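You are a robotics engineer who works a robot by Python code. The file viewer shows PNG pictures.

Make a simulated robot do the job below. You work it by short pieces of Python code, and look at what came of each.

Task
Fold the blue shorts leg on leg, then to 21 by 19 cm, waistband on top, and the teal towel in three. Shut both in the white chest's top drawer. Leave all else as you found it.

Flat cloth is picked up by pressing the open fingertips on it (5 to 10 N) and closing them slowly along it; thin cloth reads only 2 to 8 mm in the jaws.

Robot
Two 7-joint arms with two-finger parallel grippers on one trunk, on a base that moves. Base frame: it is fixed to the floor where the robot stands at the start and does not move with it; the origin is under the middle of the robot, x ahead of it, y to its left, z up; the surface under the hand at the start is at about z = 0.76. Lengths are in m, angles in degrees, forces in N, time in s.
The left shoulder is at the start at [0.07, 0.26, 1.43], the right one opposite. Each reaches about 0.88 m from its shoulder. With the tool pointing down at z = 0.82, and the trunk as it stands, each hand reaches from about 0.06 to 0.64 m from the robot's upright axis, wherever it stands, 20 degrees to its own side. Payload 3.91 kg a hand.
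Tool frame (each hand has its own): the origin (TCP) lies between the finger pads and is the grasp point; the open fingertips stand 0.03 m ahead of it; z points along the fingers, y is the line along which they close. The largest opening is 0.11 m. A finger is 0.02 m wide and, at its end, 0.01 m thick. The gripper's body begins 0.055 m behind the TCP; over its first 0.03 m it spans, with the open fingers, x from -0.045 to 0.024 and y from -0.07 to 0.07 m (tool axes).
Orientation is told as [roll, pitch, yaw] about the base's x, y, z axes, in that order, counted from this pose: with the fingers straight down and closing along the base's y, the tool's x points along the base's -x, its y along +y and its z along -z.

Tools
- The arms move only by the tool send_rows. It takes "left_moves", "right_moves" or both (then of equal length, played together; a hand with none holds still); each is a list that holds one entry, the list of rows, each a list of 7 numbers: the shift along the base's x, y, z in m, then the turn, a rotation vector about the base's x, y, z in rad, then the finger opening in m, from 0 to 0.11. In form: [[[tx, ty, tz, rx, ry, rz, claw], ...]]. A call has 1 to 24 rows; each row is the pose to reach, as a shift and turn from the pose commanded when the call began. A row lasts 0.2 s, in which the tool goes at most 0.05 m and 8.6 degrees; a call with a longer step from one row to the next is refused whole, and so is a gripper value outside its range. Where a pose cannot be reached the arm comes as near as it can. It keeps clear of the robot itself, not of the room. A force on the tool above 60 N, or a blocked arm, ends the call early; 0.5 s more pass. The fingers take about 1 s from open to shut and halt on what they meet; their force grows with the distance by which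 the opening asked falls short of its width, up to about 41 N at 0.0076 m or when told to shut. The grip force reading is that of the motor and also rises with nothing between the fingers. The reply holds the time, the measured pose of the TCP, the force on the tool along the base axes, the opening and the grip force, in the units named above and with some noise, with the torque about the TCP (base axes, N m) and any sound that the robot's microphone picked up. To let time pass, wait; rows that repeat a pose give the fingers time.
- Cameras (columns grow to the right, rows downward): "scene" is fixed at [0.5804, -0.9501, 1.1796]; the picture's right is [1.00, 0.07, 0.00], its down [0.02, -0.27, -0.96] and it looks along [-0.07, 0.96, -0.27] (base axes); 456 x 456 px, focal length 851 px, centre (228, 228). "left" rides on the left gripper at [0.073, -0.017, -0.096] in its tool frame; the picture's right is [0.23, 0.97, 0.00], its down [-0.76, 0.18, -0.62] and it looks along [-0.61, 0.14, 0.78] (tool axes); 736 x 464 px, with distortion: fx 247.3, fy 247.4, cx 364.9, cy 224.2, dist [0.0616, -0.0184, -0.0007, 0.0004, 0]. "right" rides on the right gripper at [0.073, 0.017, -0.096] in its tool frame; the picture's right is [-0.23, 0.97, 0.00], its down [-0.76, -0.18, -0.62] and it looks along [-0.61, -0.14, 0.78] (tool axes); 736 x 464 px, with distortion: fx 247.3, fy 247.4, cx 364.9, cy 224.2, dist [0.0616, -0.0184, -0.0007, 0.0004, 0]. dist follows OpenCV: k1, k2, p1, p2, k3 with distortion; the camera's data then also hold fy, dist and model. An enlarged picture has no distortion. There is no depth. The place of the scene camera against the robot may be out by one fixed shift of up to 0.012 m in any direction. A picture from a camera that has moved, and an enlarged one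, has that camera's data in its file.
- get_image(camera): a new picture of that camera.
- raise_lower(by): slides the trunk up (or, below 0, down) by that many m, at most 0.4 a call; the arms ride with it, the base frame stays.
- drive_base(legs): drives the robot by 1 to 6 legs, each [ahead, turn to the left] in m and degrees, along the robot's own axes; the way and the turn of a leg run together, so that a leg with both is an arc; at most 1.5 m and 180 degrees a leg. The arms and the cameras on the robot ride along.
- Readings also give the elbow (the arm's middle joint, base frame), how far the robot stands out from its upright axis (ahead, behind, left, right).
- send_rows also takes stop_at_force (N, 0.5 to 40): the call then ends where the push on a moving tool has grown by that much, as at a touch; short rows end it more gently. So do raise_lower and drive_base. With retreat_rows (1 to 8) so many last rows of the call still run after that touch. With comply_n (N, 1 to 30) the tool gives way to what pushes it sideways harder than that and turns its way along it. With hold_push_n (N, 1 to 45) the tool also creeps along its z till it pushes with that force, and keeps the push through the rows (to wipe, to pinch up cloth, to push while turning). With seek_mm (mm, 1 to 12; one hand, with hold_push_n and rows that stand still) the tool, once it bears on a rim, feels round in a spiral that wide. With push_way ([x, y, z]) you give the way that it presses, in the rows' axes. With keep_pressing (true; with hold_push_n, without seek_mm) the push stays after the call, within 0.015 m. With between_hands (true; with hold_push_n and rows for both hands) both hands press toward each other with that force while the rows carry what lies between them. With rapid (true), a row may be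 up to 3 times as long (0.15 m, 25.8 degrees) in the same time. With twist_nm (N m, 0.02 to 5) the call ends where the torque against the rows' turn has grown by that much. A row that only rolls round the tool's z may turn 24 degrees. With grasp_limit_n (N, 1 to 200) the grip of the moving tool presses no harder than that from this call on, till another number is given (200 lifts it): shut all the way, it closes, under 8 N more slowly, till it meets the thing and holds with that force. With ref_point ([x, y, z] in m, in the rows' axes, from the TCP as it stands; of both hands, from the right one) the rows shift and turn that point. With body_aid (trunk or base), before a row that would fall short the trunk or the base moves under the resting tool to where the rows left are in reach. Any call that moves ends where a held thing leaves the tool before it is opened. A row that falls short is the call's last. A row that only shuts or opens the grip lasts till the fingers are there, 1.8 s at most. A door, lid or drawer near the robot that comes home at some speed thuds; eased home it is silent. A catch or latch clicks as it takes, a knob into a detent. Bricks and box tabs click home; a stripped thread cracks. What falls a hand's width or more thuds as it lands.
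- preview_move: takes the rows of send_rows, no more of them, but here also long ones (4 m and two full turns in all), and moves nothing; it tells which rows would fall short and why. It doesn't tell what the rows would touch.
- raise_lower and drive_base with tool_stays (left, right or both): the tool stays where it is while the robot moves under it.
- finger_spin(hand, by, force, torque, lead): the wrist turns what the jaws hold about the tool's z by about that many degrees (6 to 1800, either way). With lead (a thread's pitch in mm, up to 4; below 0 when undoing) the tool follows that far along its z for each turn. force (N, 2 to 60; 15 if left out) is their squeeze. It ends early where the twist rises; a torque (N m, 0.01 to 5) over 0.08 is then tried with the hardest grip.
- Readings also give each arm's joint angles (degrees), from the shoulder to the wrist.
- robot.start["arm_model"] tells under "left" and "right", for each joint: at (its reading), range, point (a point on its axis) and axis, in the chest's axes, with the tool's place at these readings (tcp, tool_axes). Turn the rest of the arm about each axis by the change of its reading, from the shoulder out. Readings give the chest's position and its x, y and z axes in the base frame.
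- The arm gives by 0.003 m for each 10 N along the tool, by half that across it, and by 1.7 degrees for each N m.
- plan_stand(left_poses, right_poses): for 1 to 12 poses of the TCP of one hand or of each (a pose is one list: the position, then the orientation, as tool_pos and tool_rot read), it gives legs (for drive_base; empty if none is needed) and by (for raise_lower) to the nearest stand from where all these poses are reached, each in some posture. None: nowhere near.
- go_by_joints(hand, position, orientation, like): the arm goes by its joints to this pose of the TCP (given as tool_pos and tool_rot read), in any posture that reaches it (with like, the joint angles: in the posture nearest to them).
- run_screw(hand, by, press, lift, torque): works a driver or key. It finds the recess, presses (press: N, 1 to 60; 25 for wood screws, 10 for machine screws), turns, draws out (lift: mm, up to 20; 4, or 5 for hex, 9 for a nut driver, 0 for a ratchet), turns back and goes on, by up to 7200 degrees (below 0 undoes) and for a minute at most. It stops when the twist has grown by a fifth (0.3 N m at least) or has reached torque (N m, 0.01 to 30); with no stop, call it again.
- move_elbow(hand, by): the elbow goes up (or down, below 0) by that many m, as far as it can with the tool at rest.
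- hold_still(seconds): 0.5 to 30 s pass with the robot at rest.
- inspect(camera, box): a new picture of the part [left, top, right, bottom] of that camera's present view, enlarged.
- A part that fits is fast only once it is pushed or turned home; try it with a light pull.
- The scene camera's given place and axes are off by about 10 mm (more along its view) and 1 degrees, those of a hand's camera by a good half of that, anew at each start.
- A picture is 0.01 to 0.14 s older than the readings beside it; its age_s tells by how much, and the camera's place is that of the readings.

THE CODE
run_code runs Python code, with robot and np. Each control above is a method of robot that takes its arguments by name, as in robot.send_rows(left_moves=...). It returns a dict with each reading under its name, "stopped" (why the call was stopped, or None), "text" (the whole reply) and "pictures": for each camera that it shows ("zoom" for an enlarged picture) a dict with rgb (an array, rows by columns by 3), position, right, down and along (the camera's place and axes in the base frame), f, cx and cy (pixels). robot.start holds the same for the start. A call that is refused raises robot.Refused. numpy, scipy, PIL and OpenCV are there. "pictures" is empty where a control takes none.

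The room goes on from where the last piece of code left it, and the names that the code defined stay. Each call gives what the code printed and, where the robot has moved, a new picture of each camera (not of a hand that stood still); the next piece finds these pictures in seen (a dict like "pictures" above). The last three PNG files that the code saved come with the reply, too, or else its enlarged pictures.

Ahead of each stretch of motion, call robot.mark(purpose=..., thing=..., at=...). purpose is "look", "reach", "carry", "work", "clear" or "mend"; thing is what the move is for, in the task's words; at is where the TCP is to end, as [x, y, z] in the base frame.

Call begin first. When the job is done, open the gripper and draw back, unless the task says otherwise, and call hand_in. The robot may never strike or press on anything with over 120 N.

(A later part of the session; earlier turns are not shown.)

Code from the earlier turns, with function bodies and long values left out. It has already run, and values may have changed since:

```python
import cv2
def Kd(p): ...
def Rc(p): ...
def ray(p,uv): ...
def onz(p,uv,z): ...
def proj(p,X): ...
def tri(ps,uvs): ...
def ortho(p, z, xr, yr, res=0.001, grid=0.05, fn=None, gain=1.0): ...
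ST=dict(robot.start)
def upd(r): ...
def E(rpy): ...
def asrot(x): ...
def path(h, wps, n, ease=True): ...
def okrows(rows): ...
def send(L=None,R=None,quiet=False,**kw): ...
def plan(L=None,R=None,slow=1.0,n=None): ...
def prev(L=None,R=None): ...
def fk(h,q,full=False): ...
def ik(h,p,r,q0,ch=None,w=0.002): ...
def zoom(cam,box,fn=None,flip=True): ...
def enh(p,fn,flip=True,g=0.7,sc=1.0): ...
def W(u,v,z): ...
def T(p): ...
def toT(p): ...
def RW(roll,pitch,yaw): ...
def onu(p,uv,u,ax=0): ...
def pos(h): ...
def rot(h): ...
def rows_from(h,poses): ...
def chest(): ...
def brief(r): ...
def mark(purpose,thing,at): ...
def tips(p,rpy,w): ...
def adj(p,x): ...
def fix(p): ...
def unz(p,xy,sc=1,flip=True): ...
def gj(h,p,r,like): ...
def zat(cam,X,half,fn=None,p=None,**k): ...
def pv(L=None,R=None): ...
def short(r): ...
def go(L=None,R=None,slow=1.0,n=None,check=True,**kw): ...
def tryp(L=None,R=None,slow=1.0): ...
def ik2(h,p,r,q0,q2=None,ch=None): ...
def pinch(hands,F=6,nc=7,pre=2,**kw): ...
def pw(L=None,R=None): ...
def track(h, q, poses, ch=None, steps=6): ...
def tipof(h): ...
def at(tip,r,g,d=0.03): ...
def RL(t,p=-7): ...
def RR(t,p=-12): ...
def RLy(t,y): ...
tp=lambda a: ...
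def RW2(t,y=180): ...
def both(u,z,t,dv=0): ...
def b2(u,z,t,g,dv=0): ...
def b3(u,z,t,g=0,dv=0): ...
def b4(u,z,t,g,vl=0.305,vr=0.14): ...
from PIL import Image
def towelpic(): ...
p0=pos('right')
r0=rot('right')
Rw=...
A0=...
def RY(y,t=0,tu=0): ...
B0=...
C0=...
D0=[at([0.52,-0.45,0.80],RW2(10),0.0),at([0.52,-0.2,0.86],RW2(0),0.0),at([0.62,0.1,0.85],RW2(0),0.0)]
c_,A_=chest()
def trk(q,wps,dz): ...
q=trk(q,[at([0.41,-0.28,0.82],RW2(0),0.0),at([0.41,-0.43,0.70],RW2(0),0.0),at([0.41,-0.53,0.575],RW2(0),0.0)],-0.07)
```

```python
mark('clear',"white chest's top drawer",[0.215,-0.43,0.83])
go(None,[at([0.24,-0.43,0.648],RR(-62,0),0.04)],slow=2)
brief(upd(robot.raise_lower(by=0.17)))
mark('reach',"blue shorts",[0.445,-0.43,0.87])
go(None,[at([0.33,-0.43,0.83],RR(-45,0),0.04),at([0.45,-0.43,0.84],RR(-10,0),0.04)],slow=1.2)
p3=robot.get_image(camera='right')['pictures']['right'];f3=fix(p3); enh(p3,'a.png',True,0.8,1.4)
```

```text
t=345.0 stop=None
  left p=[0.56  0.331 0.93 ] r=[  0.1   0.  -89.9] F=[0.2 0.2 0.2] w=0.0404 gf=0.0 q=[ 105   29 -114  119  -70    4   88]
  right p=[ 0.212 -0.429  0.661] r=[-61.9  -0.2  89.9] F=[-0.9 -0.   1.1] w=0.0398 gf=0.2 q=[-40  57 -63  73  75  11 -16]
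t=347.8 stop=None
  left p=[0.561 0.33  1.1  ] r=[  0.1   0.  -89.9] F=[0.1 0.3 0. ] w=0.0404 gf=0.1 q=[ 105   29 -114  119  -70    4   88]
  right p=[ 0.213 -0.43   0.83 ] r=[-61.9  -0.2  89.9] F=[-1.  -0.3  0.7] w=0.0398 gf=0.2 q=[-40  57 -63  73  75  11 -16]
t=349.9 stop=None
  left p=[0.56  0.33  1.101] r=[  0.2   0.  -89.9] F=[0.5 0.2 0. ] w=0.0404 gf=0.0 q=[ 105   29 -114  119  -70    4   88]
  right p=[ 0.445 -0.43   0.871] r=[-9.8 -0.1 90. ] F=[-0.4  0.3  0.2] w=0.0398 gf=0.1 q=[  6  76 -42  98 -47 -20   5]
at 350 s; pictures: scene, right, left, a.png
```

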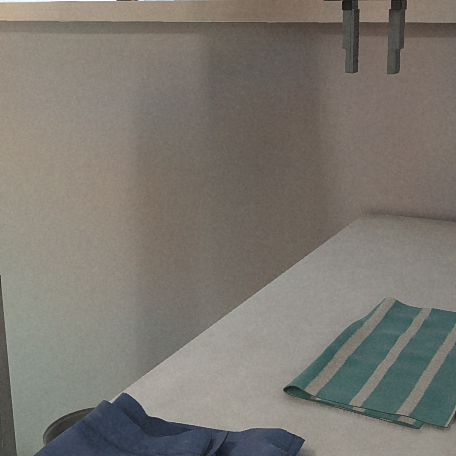

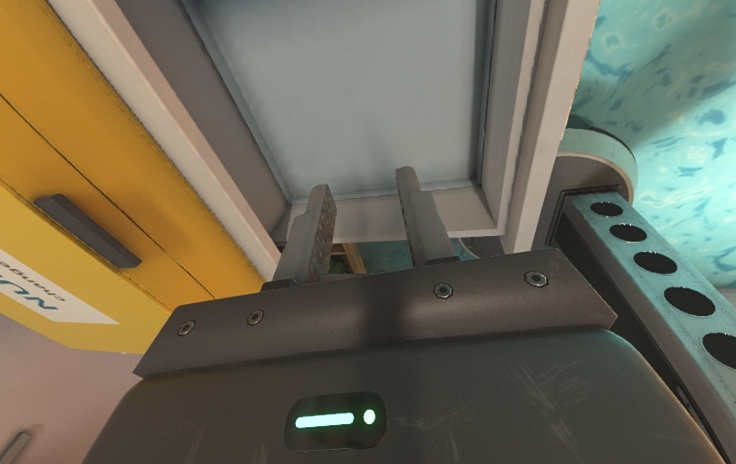

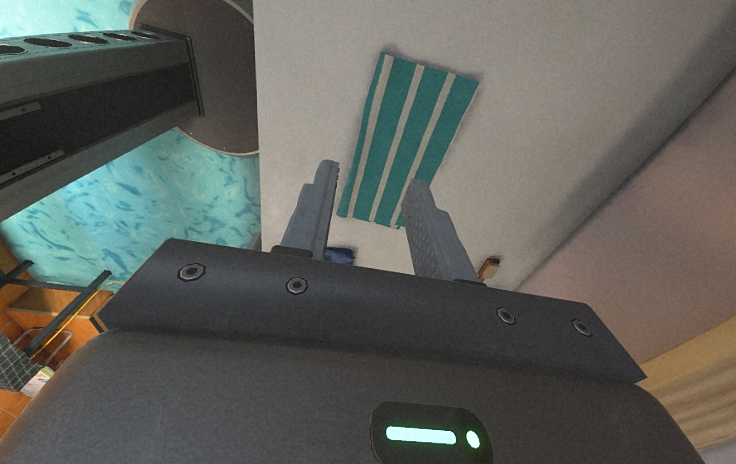

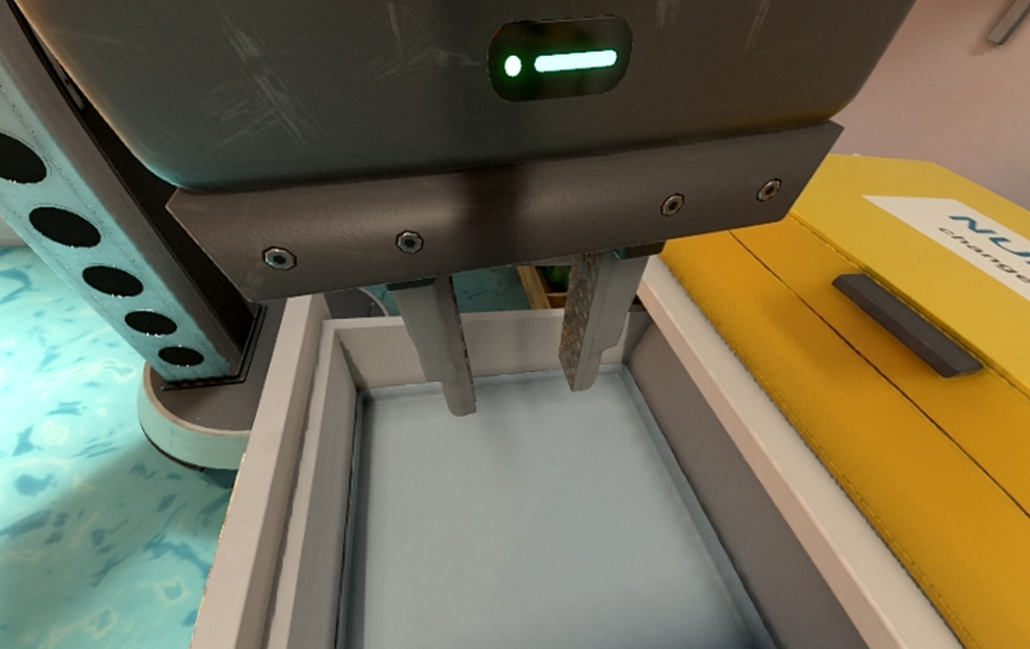

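```python
za=zoom('right',[400,110,600,265]);enh(za,'a.png',False,0.8,1.3)
zb=zoom('right',[210,130,400,275]);enh(zb,'b.png',False,0.8,1.3)
zc=zoom('right',[130,0,620,260]);enh(zc,'c.png',False,0.8,1.3)
print(za['rgb'].shape,zb['rgb'].shape,zc['rgb'].shape,f3['position'])
```

```text
(461, 736, 3) (461, 736, 3) (461, 736, 3) [ 0.413 -0.503  0.962]
at 350 s; pictures: a.png, b.png, c.png
```

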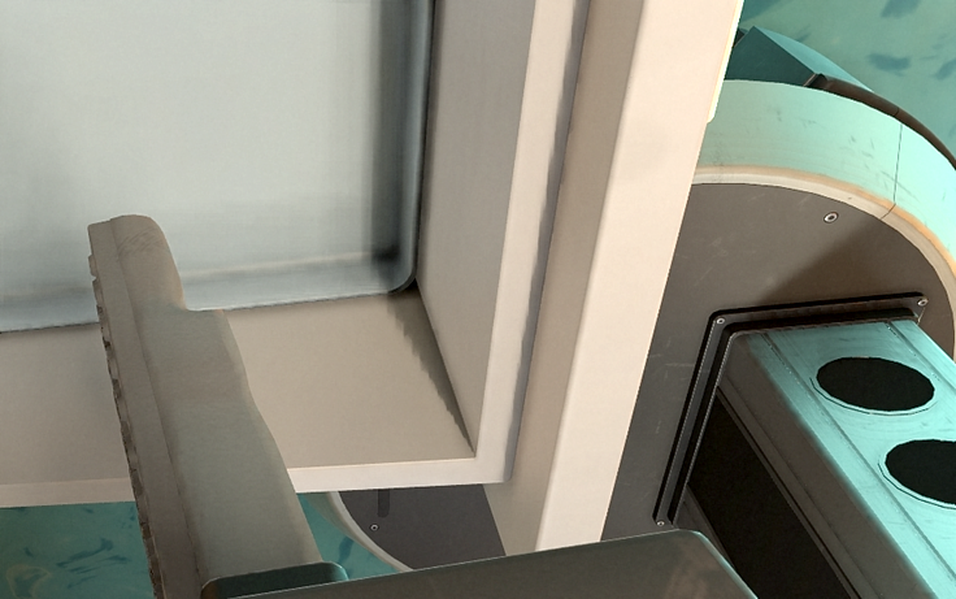

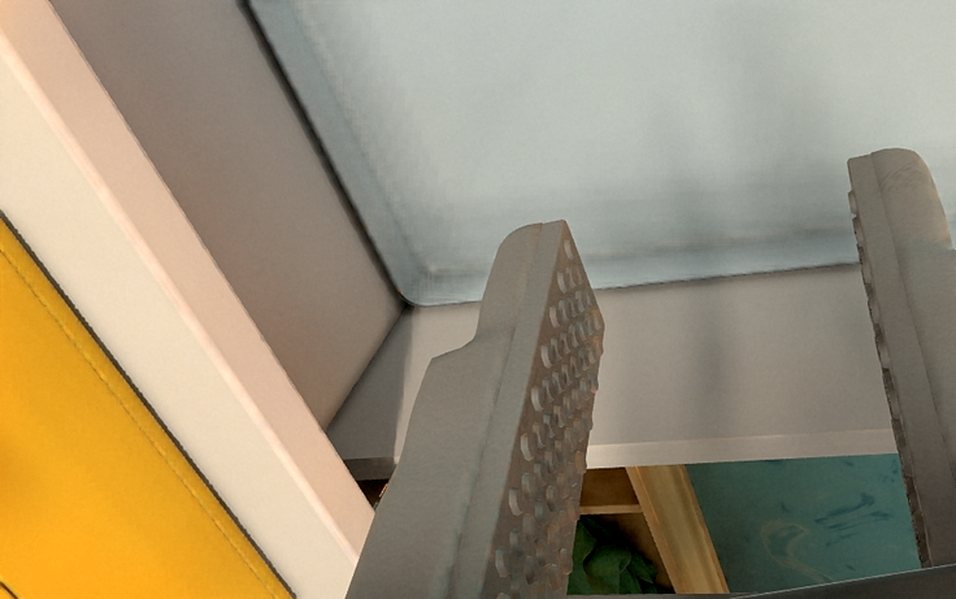

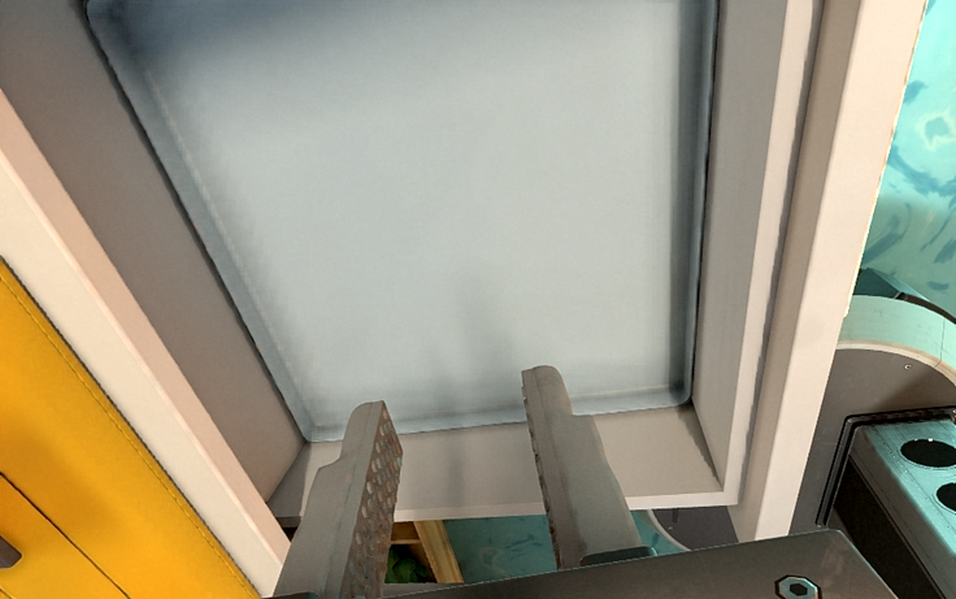

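```python
A,B,C=fix(za),fix(zb),fix(zc);s=1.3
print('panel top outer',onz(A,np.array([[742,0],[603,545]])/s,0.73).round(3))
print('panel top inner',onz(A,np.array([[652,0],[540,545]])/s,0.73).round(3))
for u in(0.322,0.325):
    print('box rim meets panel',u,onu(A,np.array([[592,0],[512,480]])/s,u).round(3))
zr=onu(A,np.array([[512,480]])/s,0.323)[0,2]
print('inner rim corner',onz(A,np.array([[474,456],[535,0]])/s,zr).round(3))
ci=onz(A,np.array([[474,456]])/s,zr)[0]
print('corner foot by u',onu(A,np.array([[417,280]])/s,ci[0]).round(3),'by v',onu(A,np.array([[417,280]])/s,ci[1],1).round(3))
print('back corner foot by v',onu(B,np.array([[408,304]])/s,ci[1],1).round(3))
zf=onu(B,np.array([[408,304]])/s,ci[1],1)[0,2]
print('pad corners',onz(C,np.array([[86,2],[305,441],[692,402],[719,0]])/s,zf).round(3))
print('top edge',onz(B,np.array([[0,30],[360,565]])/s,0.744).round(3))
```

```text
panel top outer [[ 0.309 -0.414  0.73 ]
 [ 0.309 -0.253  0.73 ]]
panel top inner [[ 0.325 -0.418  0.73 ]
 [ 0.327 -0.254  0.73 ]]
box rim meets panel 0.322 [[ 0.322 -0.404  0.686]
 [ 0.322 -0.238  0.682]]
box rim meets panel 0.325 [[ 0.325 -0.407  0.695]
 [ 0.325 -0.247  0.692]]
inner rim corner [[ 0.336 -0.253  0.685]
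 [ 0.335 -0.406  0.685]]
corner foot by u [[ 0.336 -0.256  0.574]] by v [[ 0.335 -0.253  0.568]]
back corner foot by v [[ 0.705 -0.253  0.571]]
pad corners [[ 0.703 -0.593  0.571]
 [ 0.707 -0.254  0.571]
 [ 0.336 -0.252  0.571]
 [ 0.335 -0.504  0.571]]
top edge [[ 0.648 -0.455  0.744]
 [ 0.648 -0.253  0.744]]
at 350 s; pictures: none, as the robot has not moved
```

```python
def RS(t,lean=-12,y=0): return RY(y,t,lean)
pre=[at([0.49,-0.35,0.84],RY(45,25,-12),0.06),at([0.525,-0.24,0.80],RS(58),0.07)]
gr=[at([0.525,-0.185,0.745],RS(60),0.07),at([0.525,-0.19,0.772],RS(60),0.0)]
lf=[at([0.53,-0.18,0.87],RS(25),0.0),at([0.535,-0.20,0.94],RS(0),0.0),at([0.535,-0.29,0.99],RS(0),0.0)]
print(pv(None,pre+gr+lf))
q=trk(ST['right_joint angles'],pre+gr+lf,0.17)
print('down');q=trk(q,[at([0.535,-0.29,0.73],RS(0),0),at([0.585,-0.33,0.685],RS(5),0),at([0.585,-0.445,0.58],RS(30),0)],-0.09)
```

```text
every row is in reach
   [ 0.49 -0.35  0.84] (array([  6.,  67., -32.,  87., -52.,   4.,  46.]), 0.0, array([ 0.22, -0.48,  1.21]))
   [ 0.52 -0.24  0.8 ] (array([ 23.,  45., -38.,  44., -70.,  34.,  66.]), 0.0, array([ 0.31, -0.39,  1.12]))
   [ 0.52 -0.18  0.74] (array([ 28.,  35., -54.,  30., -62.,  45.,  64.]), 0.0, array([ 0.34, -0.33,  1.09]))
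   [ 0.52 -0.19  0.77] (array([ 22.,  40., -40.,  43., -65.,  34.,  67.]), 0.0, array([ 0.31, -0.36,  1.1 ]))
   [ 0.53 -0.18  0.87] (array([ 13.,  50., -26., 104., -69., -22., 110.]), 0.0, array([ 0.26, -0.41,  1.13]))
   [ 0.54 -0.2   0.94] (array([ 56.,  53., -74., 121., -84., -33., 152.]), 0.0, array([ 0.39, -0.42,  1.24]))
   [ 0.54 -0.29  0.99] (array([ 59.,  68., -69., 121., -81., -23., 138.]), 0.0, array([ 0.33, -0.47,  1.29]))
down
   [ 0.54 -0.29  0.73] (array([ 59.,  68., -69., 121., -81., -23., 138.]), 0.0, array([ 0.33, -0.47,  1.03]))
   [ 0.58 -0.33  0.68] (array([ 54.,  67., -69., 100., -67., -16., 116.]), 0.0, array([ 0.32, -0.47,  1.02]))
   [ 0.58 -0.44  0.58] (array([ 54.,  55., -91.,  34., -49.,  45.,  80.]), 0.0, array([ 0.37, -0.42,  0.97]))
at 350 s; pictures: scene
```

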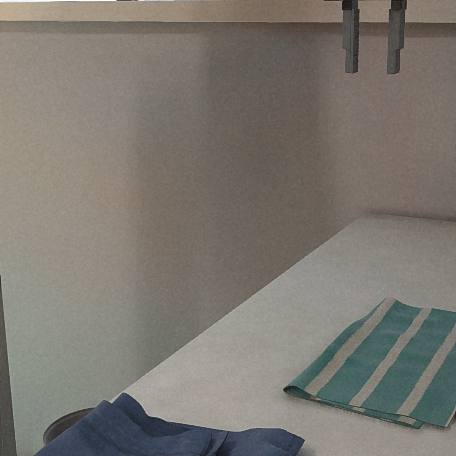

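```python
mark('reach',"blue shorts",pre[-1][0])
go(None,pre,slow=1.15)
p4=robot.get_image(camera='right')['pictures']['right'];f4=fix(p4); enh(p4,'a.png',True,0.7,1.4)
ortho(f4,0.775,(0.38,0.70),(-0.28,0.04),0.0005,0.02,'b.png',1.6);print(f4['position'])
```

```text
t=354.0 stop=None
  left p=[0.56  0.33  1.101] r=[  0.2   0.  -89.9] F=[0.4 0.3 0.3] w=0.0404 gf=0.0 q=[ 105   29 -114  119  -70    4   88]
  right p=[ 0.518 -0.265  0.815] r=[ 58.4  -6.5 -10.1] F=[-1.5 -0.3 -0.3] w=0.0706 gf=0.1 q=[ 23  45 -38  44 -70  34  65]
[ 0.428 -0.322  0.871]
at 354 s; pictures: scene, right, a.png, b.png
```

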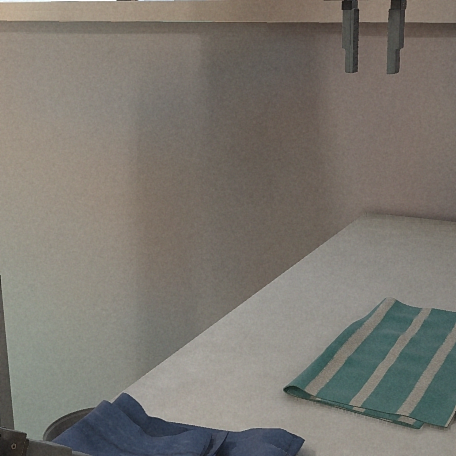

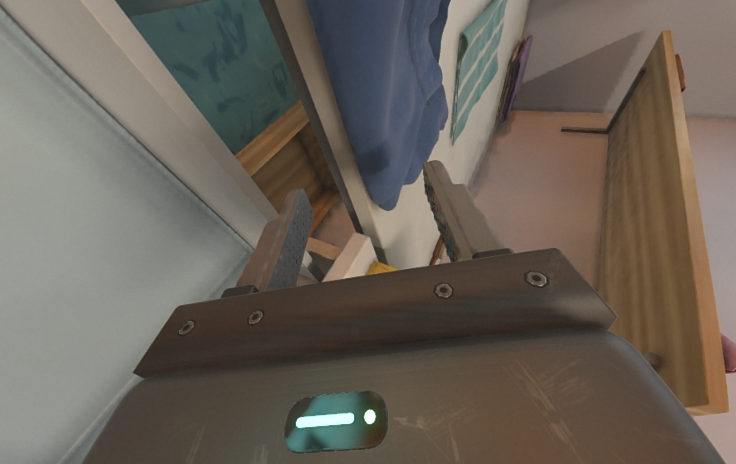

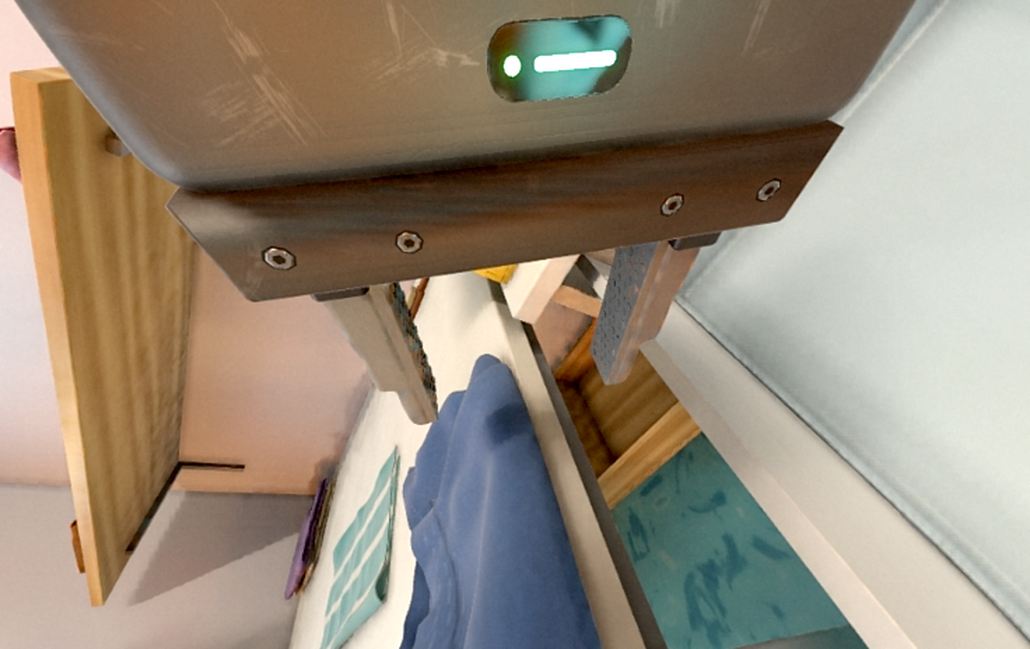

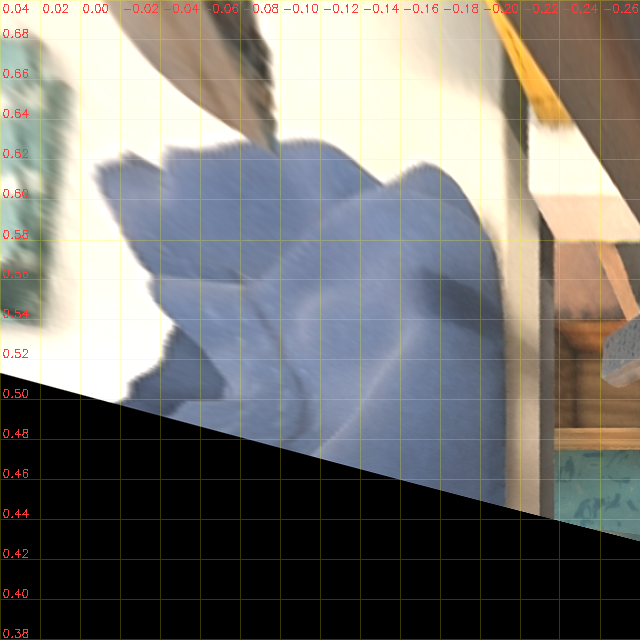

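```python
z4=zoom('right',[230,0,500,270]);enh(z4,'a.png',True,0.7,1.5);Z4=fix(z4);print(z4['rgb'].shape)
im=np.array(Image.open('a.png').convert('RGB')).copy();H,Wd=z4['rgb'].shape[:2]
def dr(X,col):
    for x in proj(Z4,X):
        if np.isfinite(x).all(): cv2.circle(im,(int((Wd-1-x[0])*1.5),int((H-1-x[1])*1.5)),2,col,-1)
us=np.arange(0.44,0.8,0.02)
dr([[u,-0.19,0.7605] for u in us],(255,0,0));dr([[u,-0.19,0.7355] for u in us],(0,255,0));dr([[u,-0.203,0.772] for u in us[:9]],(255,255,0))
Image.fromarray(im).save('b.png')
s4=zoom('scene',[20,380,320,456]);enh(s4,'c.png',False,0.7,2)
```

```text
(461, 736, 3)
at 354 s; pictures: a.png, b.png, c.png
```

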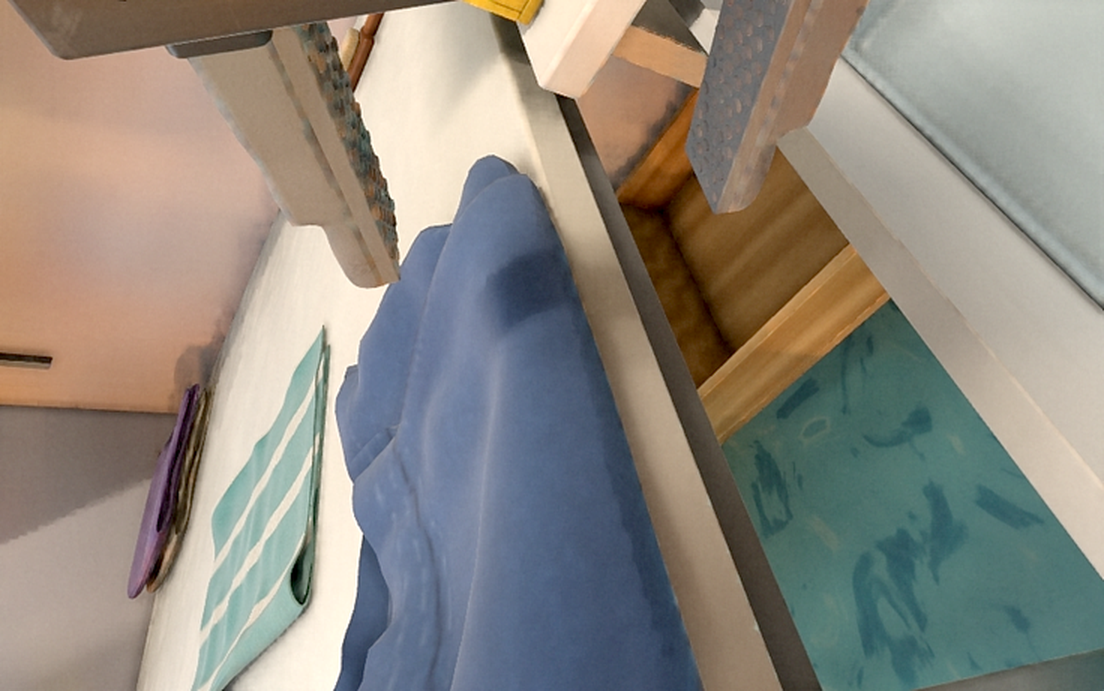

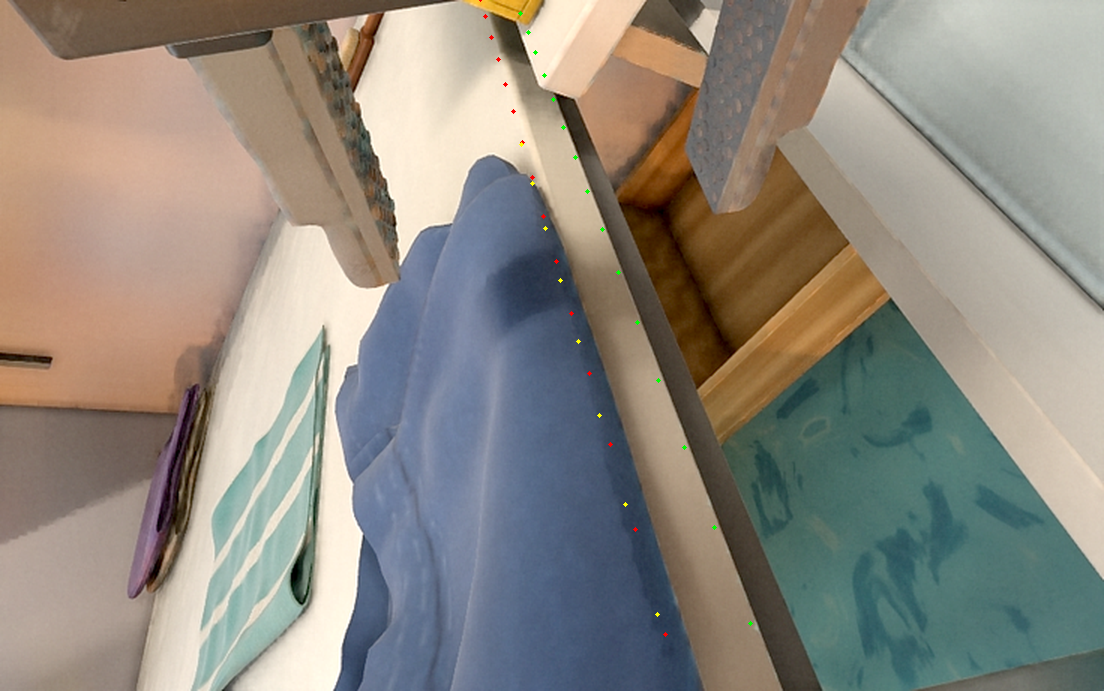

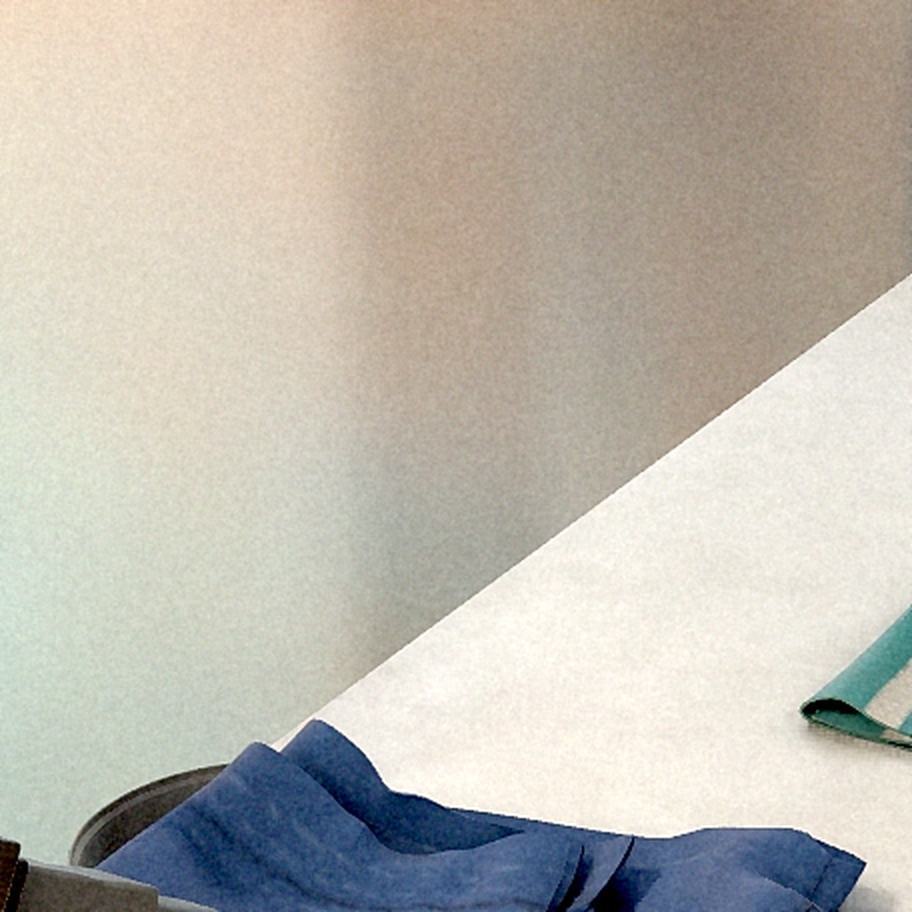

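```python
def up(U,t,g,lean=-12,y=0):
    r=RS(t,lean,y);n=E([t,0,0]).apply([0,1,0]);return at(np.array(U)-g/2*n,r,g)
def lo(Lp,t,g,lean=-12,y=0):
    r=RS(t,lean,y);n=E([t,0,0]).apply([0,1,0]);return at(np.array(Lp)+g/2*n,r,g)
mark('reach',"blue shorts",up([0.522,-0.172,0.775],58,0.07)[0])
go(None,[up([0.522,-0.19,0.812],58,0.07),up([0.522,-0.172,0.792],58,0.07)],slow=2)
r=send(None,[up([0.522,-0.172,z],58,0.07) for z in np.arange(0.788,0.7619,-0.003)],stop_at_force=3)
n58=E([58,0,0]).apply([0,1,0]);print('upper tip',tipof('right')+0.035*n58)
z5=zoom('right',[230,30,500,270]);enh(z5,'a.png',True,0.7,1.3)
```

```text
t=355.2 stop=None
  left p=[0.56  0.33  1.101] r=[  0.2   0.  -89.9] F=[ 0.3  0.6 -0.1] w=0.0404 gf=0.0 q=[ 105   29 -114  119  -70    4   88]
  right p=[ 0.516 -0.215  0.778] r=[ 58.8  -6.4 -10.3] F=[-1.2 -0.3 -0.3] w=0.0706 gf=0.1 q=[ 21  39 -37  43 -66  31  66]
t=357.6 stop=stopped in row 9 (right hand): the force on the tool changed by as much as was asked; the commanded pose now lies on the row's line, as far along as the tool got
  left p=[0.56 0.33 1.1 ] r=[  0.1   0.  -89.9] F=[ 0.3  0.3 -0.1] w=0.0404 gf=0.0 q=[ 105   29 -114  119  -70    4   88]
  right p=[ 0.516 -0.216  0.756] r=[ 58.7  -5.9 -10.3] F=[-1.5 -0.3  1.6] w=0.0709 gf=0.8 q=[ 27  36 -50  30 -63  41  62]
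upper tip [ 0.522 -0.172  0.77 ]
at 358 s; pictures: scene, right, a.png
```

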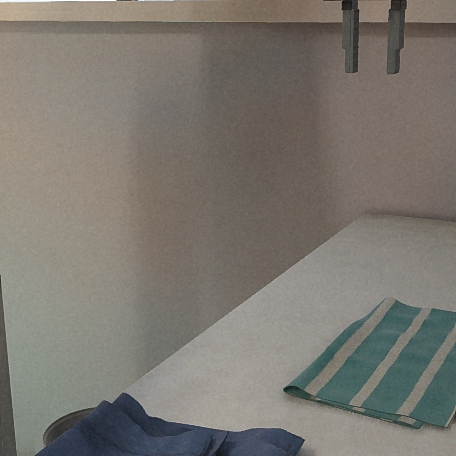

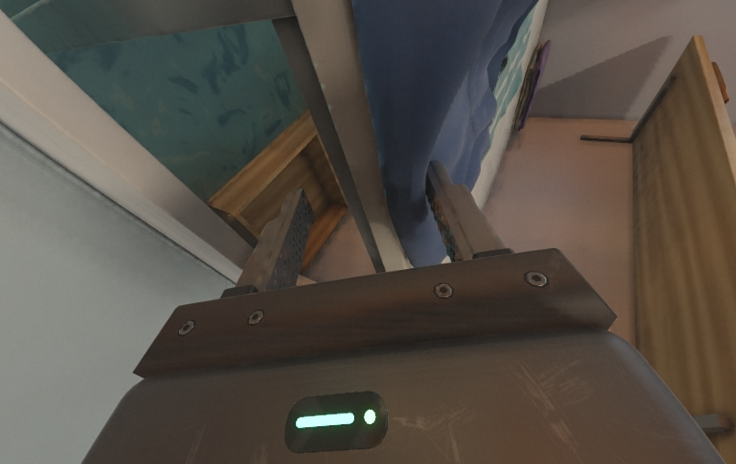

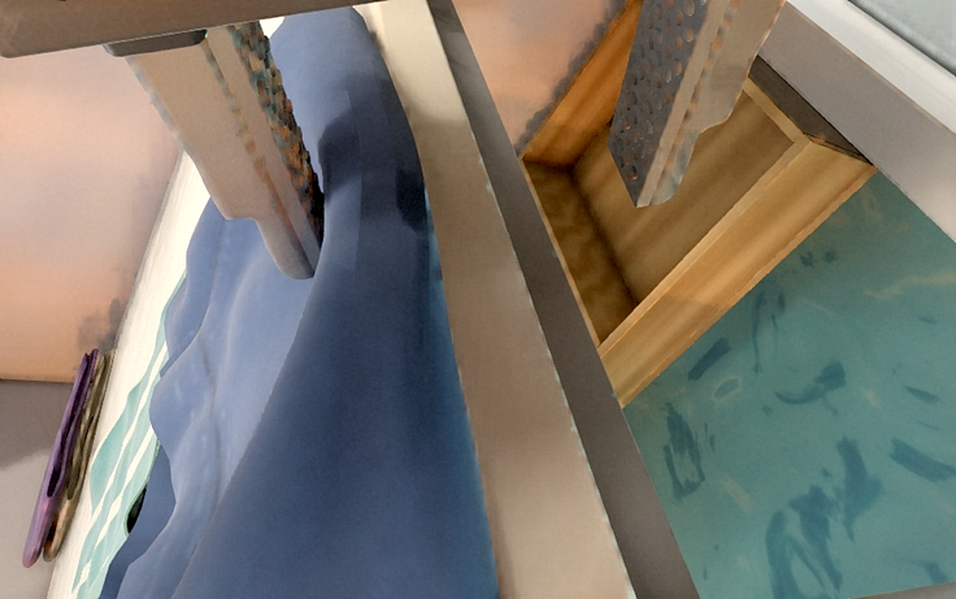

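```python
mark('reach',"blue shorts",up([0.522,-0.194,0.775],58,0.012)[0])
U0=tipof('right')+0.035*n58
send(None,[up(U0+[0,-d,-0.0012],58,0.07) for d in (0.002,0.006,0.011,0.016,0.019,0.02)])
z5=zoom('right',[230,30,500,270]);enh(z5,'a.png',True,0.7,1.3)
print('upper tip',tipof('right')+0.035*n58)
```

```text
t=359.1 stop=None
  left p=[0.56  0.331 1.1  ] r=[  0.2   0.  -89.9] F=[ 0.4  0.5 -0.1] w=0.0404 gf=0.0 q=[ 105   29 -114  119  -70    4   88]
  right p=[ 0.515 -0.236  0.755] r=[ 58.6  -6.7 -10.3] F=[-1.6  0.7  3. ] w=0.0711 gf=2.0 q=[ 30  36 -60  26 -59  50  64]
upper tip [ 0.522 -0.192  0.769]
at 359 s; pictures: scene, right, a.png
```

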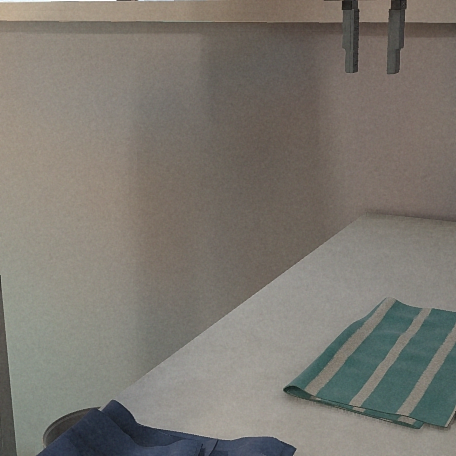

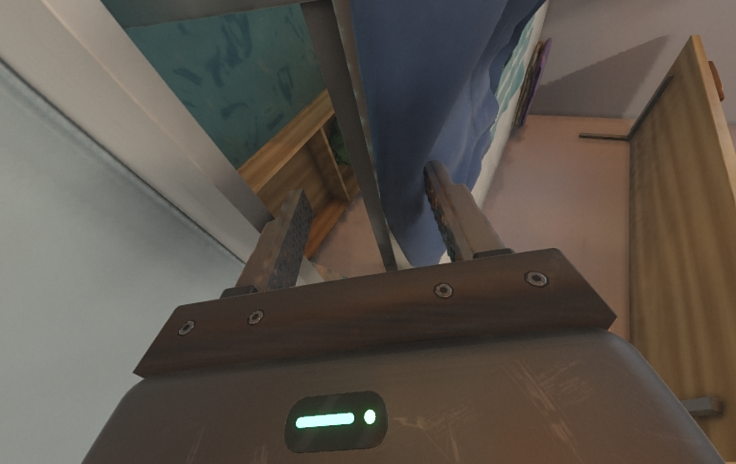

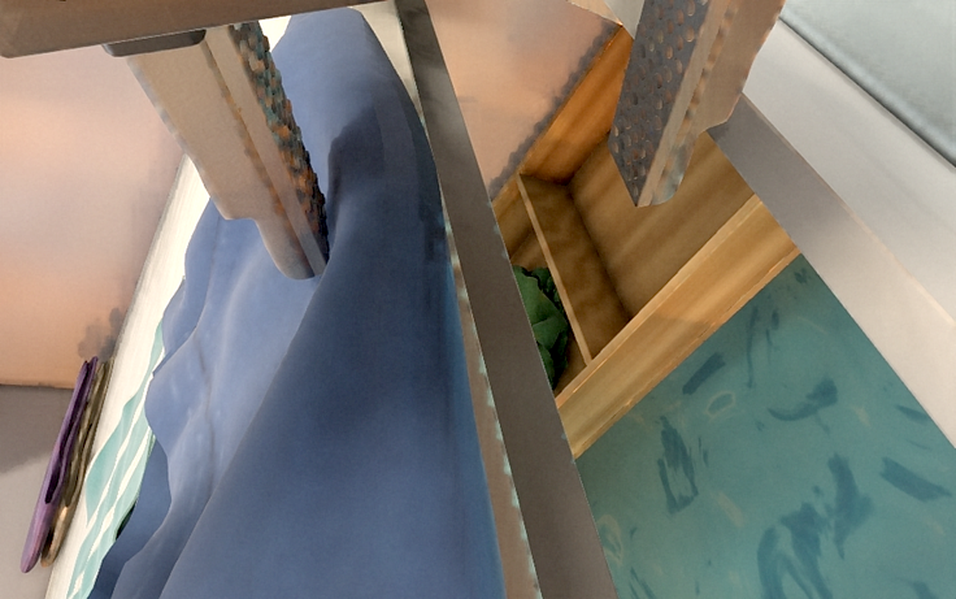

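```python
U1=np.array([0.522,-0.193,0.7705])
rows=[]
for g,gp,dz in((0.058,0.062,0),(0.044,0.05,0),(0.030,0.036,0.0005),(0.018,0.023,0.001),(0.006,0.013,0.002),(0.0,0.009,0.003),(0.0,0.009,0.003)):
    p,r_,_=up(U1+[0,0,dz],58,gp);rows.append((p,r_,g))
send(None,rows)
z5=zoom('right',[230,30,500,270]);enh(z5,'a.png',True,0.7,1.3);print(tipof('right'))
```

```text
t=360.7 stop=None
  left p=[0.56  0.33  1.101] r=[  0.1   0.  -89.9] F=[ 0.4  0.4 -0.2] w=0.0404 gf=0.0 q=[ 105   29 -114  119  -70    4   88]
  right p=[ 0.517 -0.222  0.785] r=[ 58.4  -6.1 -10. ] F=[-1.5 -0.7  2.8] w=0.0076 gf=30.9 q=[ 20  39 -35  43 -68  29  65]
[ 0.523 -0.197  0.769]
at 361 s; pictures: scene, right, a.png
```

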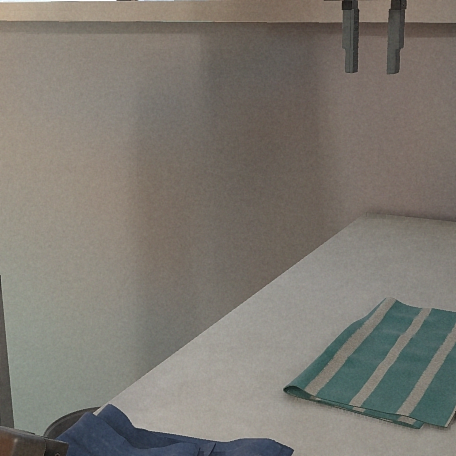

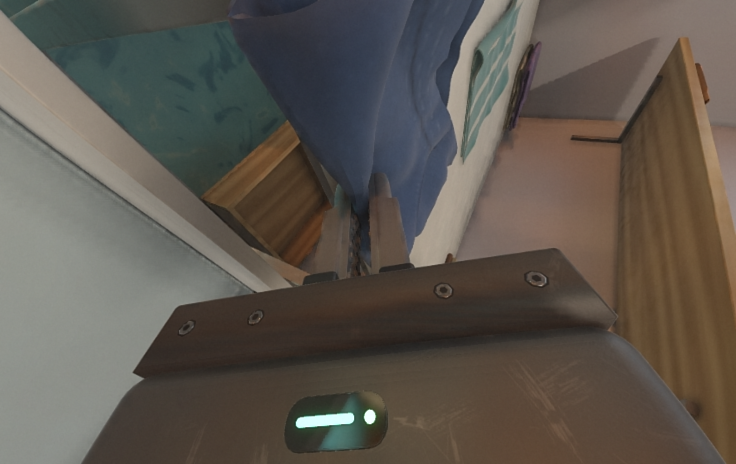

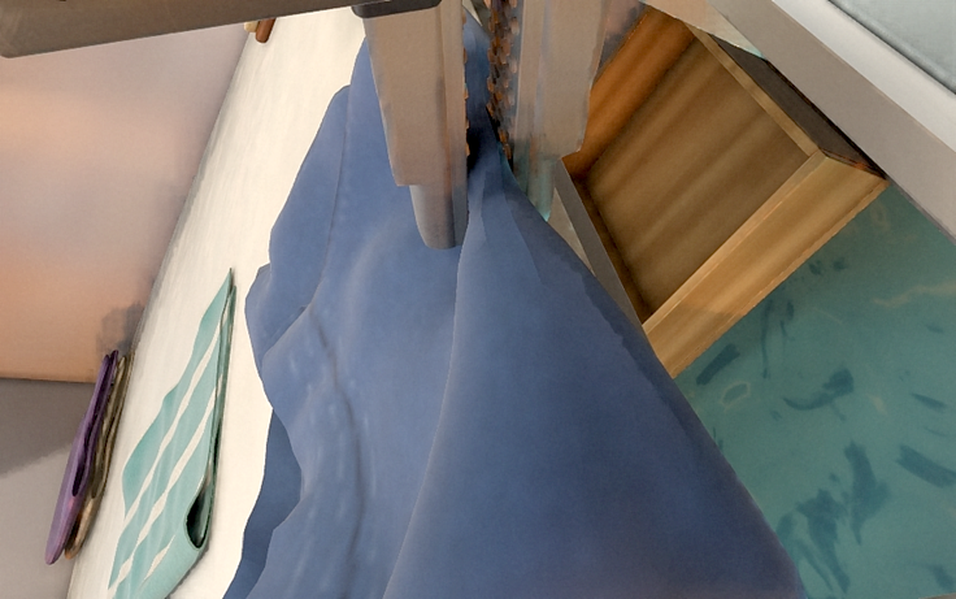

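```python
lf=[at([0.524,-0.192,0.82],RS(47),0.0),at([0.527,-0.175,0.885],RS(22),0.0),at([0.53,-0.165,0.955],RS(0),0.0)]
mark('carry',"blue shorts",at([0.585,-0.445,0.58],RS(30),0)[0])
go(None,lf,slow=2.0)
z5=zoom('right',[150,0,600,280]);enh(z5,'a.png',True,0.7,1.3)
s5=zoom('scene',[0,230,300,456]);enh(s5,'b.png',False,0.7,2)
```

```text
t=363.9 stop=None
  left p=[0.561 0.331 1.1  ] r=[  0.1   0.  -89.9] F=[ 0.6  0.6 -0.3] w=0.0404 gf=0.1 q=[ 105   29 -114  119  -70    4   88]
  right p=[ 0.523 -0.164  0.984] r=[  0.  -12.2  -0.1] F=[-0.4 -0.1 -0.8] w=0.0073 gf=29.1 q=[ 68  48 -88 126 -83 -32 165]
at 364 s; pictures: scene, right, a.png, b.png
```

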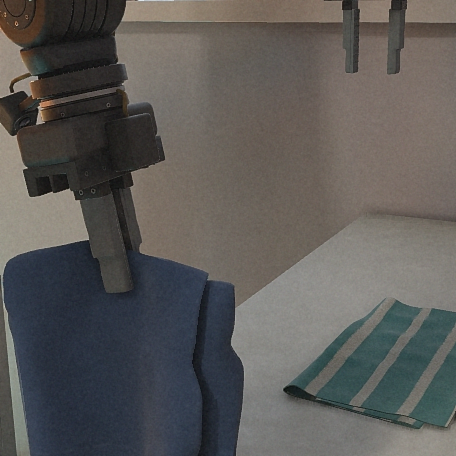

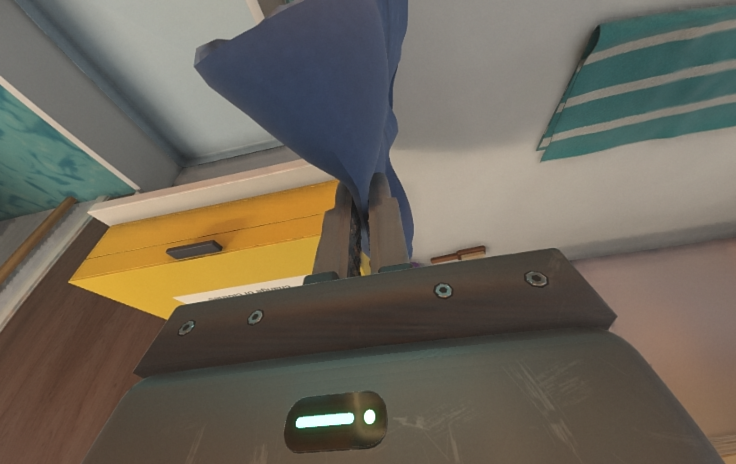

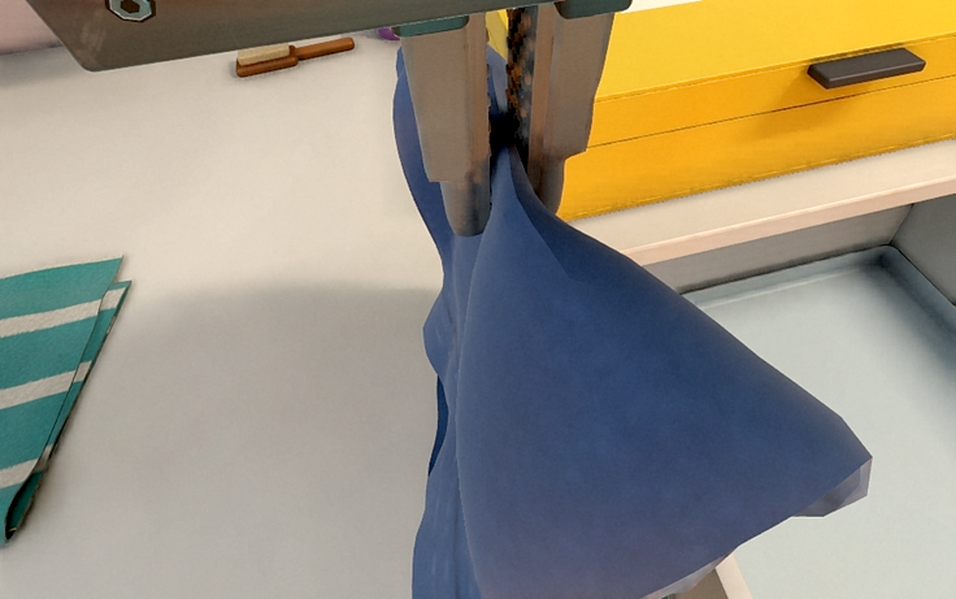

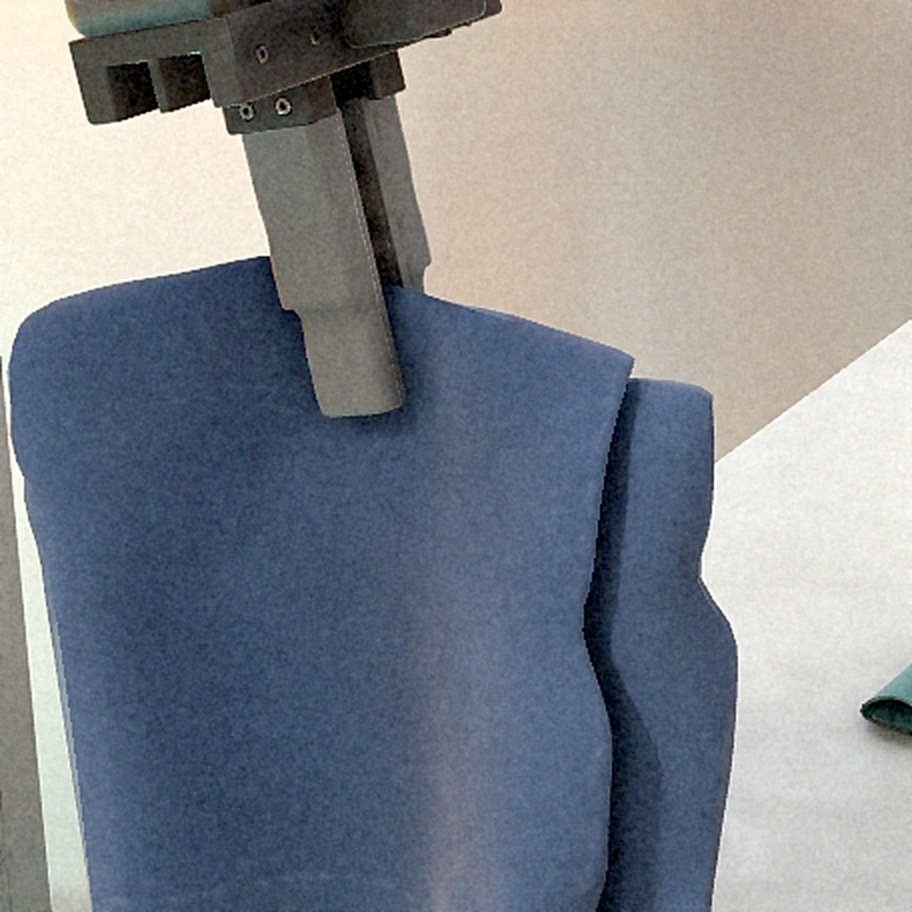

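```python
cw=[at([0.533,-0.23,0.98],RS(0),0.0),at([0.535,-0.30,1.0],RS(0),0.0)]
go(None,cw,slow=2.2)
p6=robot.get_image(camera='right')['pictures']['right'];enh(p6,'a.png',True,0.7,1.3)
s5=zoom('scene',[0,130,326,456]);enh(s5,'b.png',False,0.7,2)
print(onu(fix(s5),np.array([[0,200]]),-0.3,1))
```

```text
t=369.6 stop=None
  left p=[0.56  0.33  1.101] r=[  0.1   0.  -89.9] F=[ 0.   0.4 -0.4] w=0.0404 gf=0.1 q=[ 105   29 -114  119  -70    4   88]
  right p=[ 0.529 -0.3    1.029] r=[ -0.2 -11.9   0.1] F=[ 0.2  0.1 -1.2] w=0.0073 gf=28.6 q=[ 80  70 -96 121 -71 -20 138]
[[ 0.532 -0.3    1.011]]
at 370 s; pictures: scene, right, a.png, b.png
```

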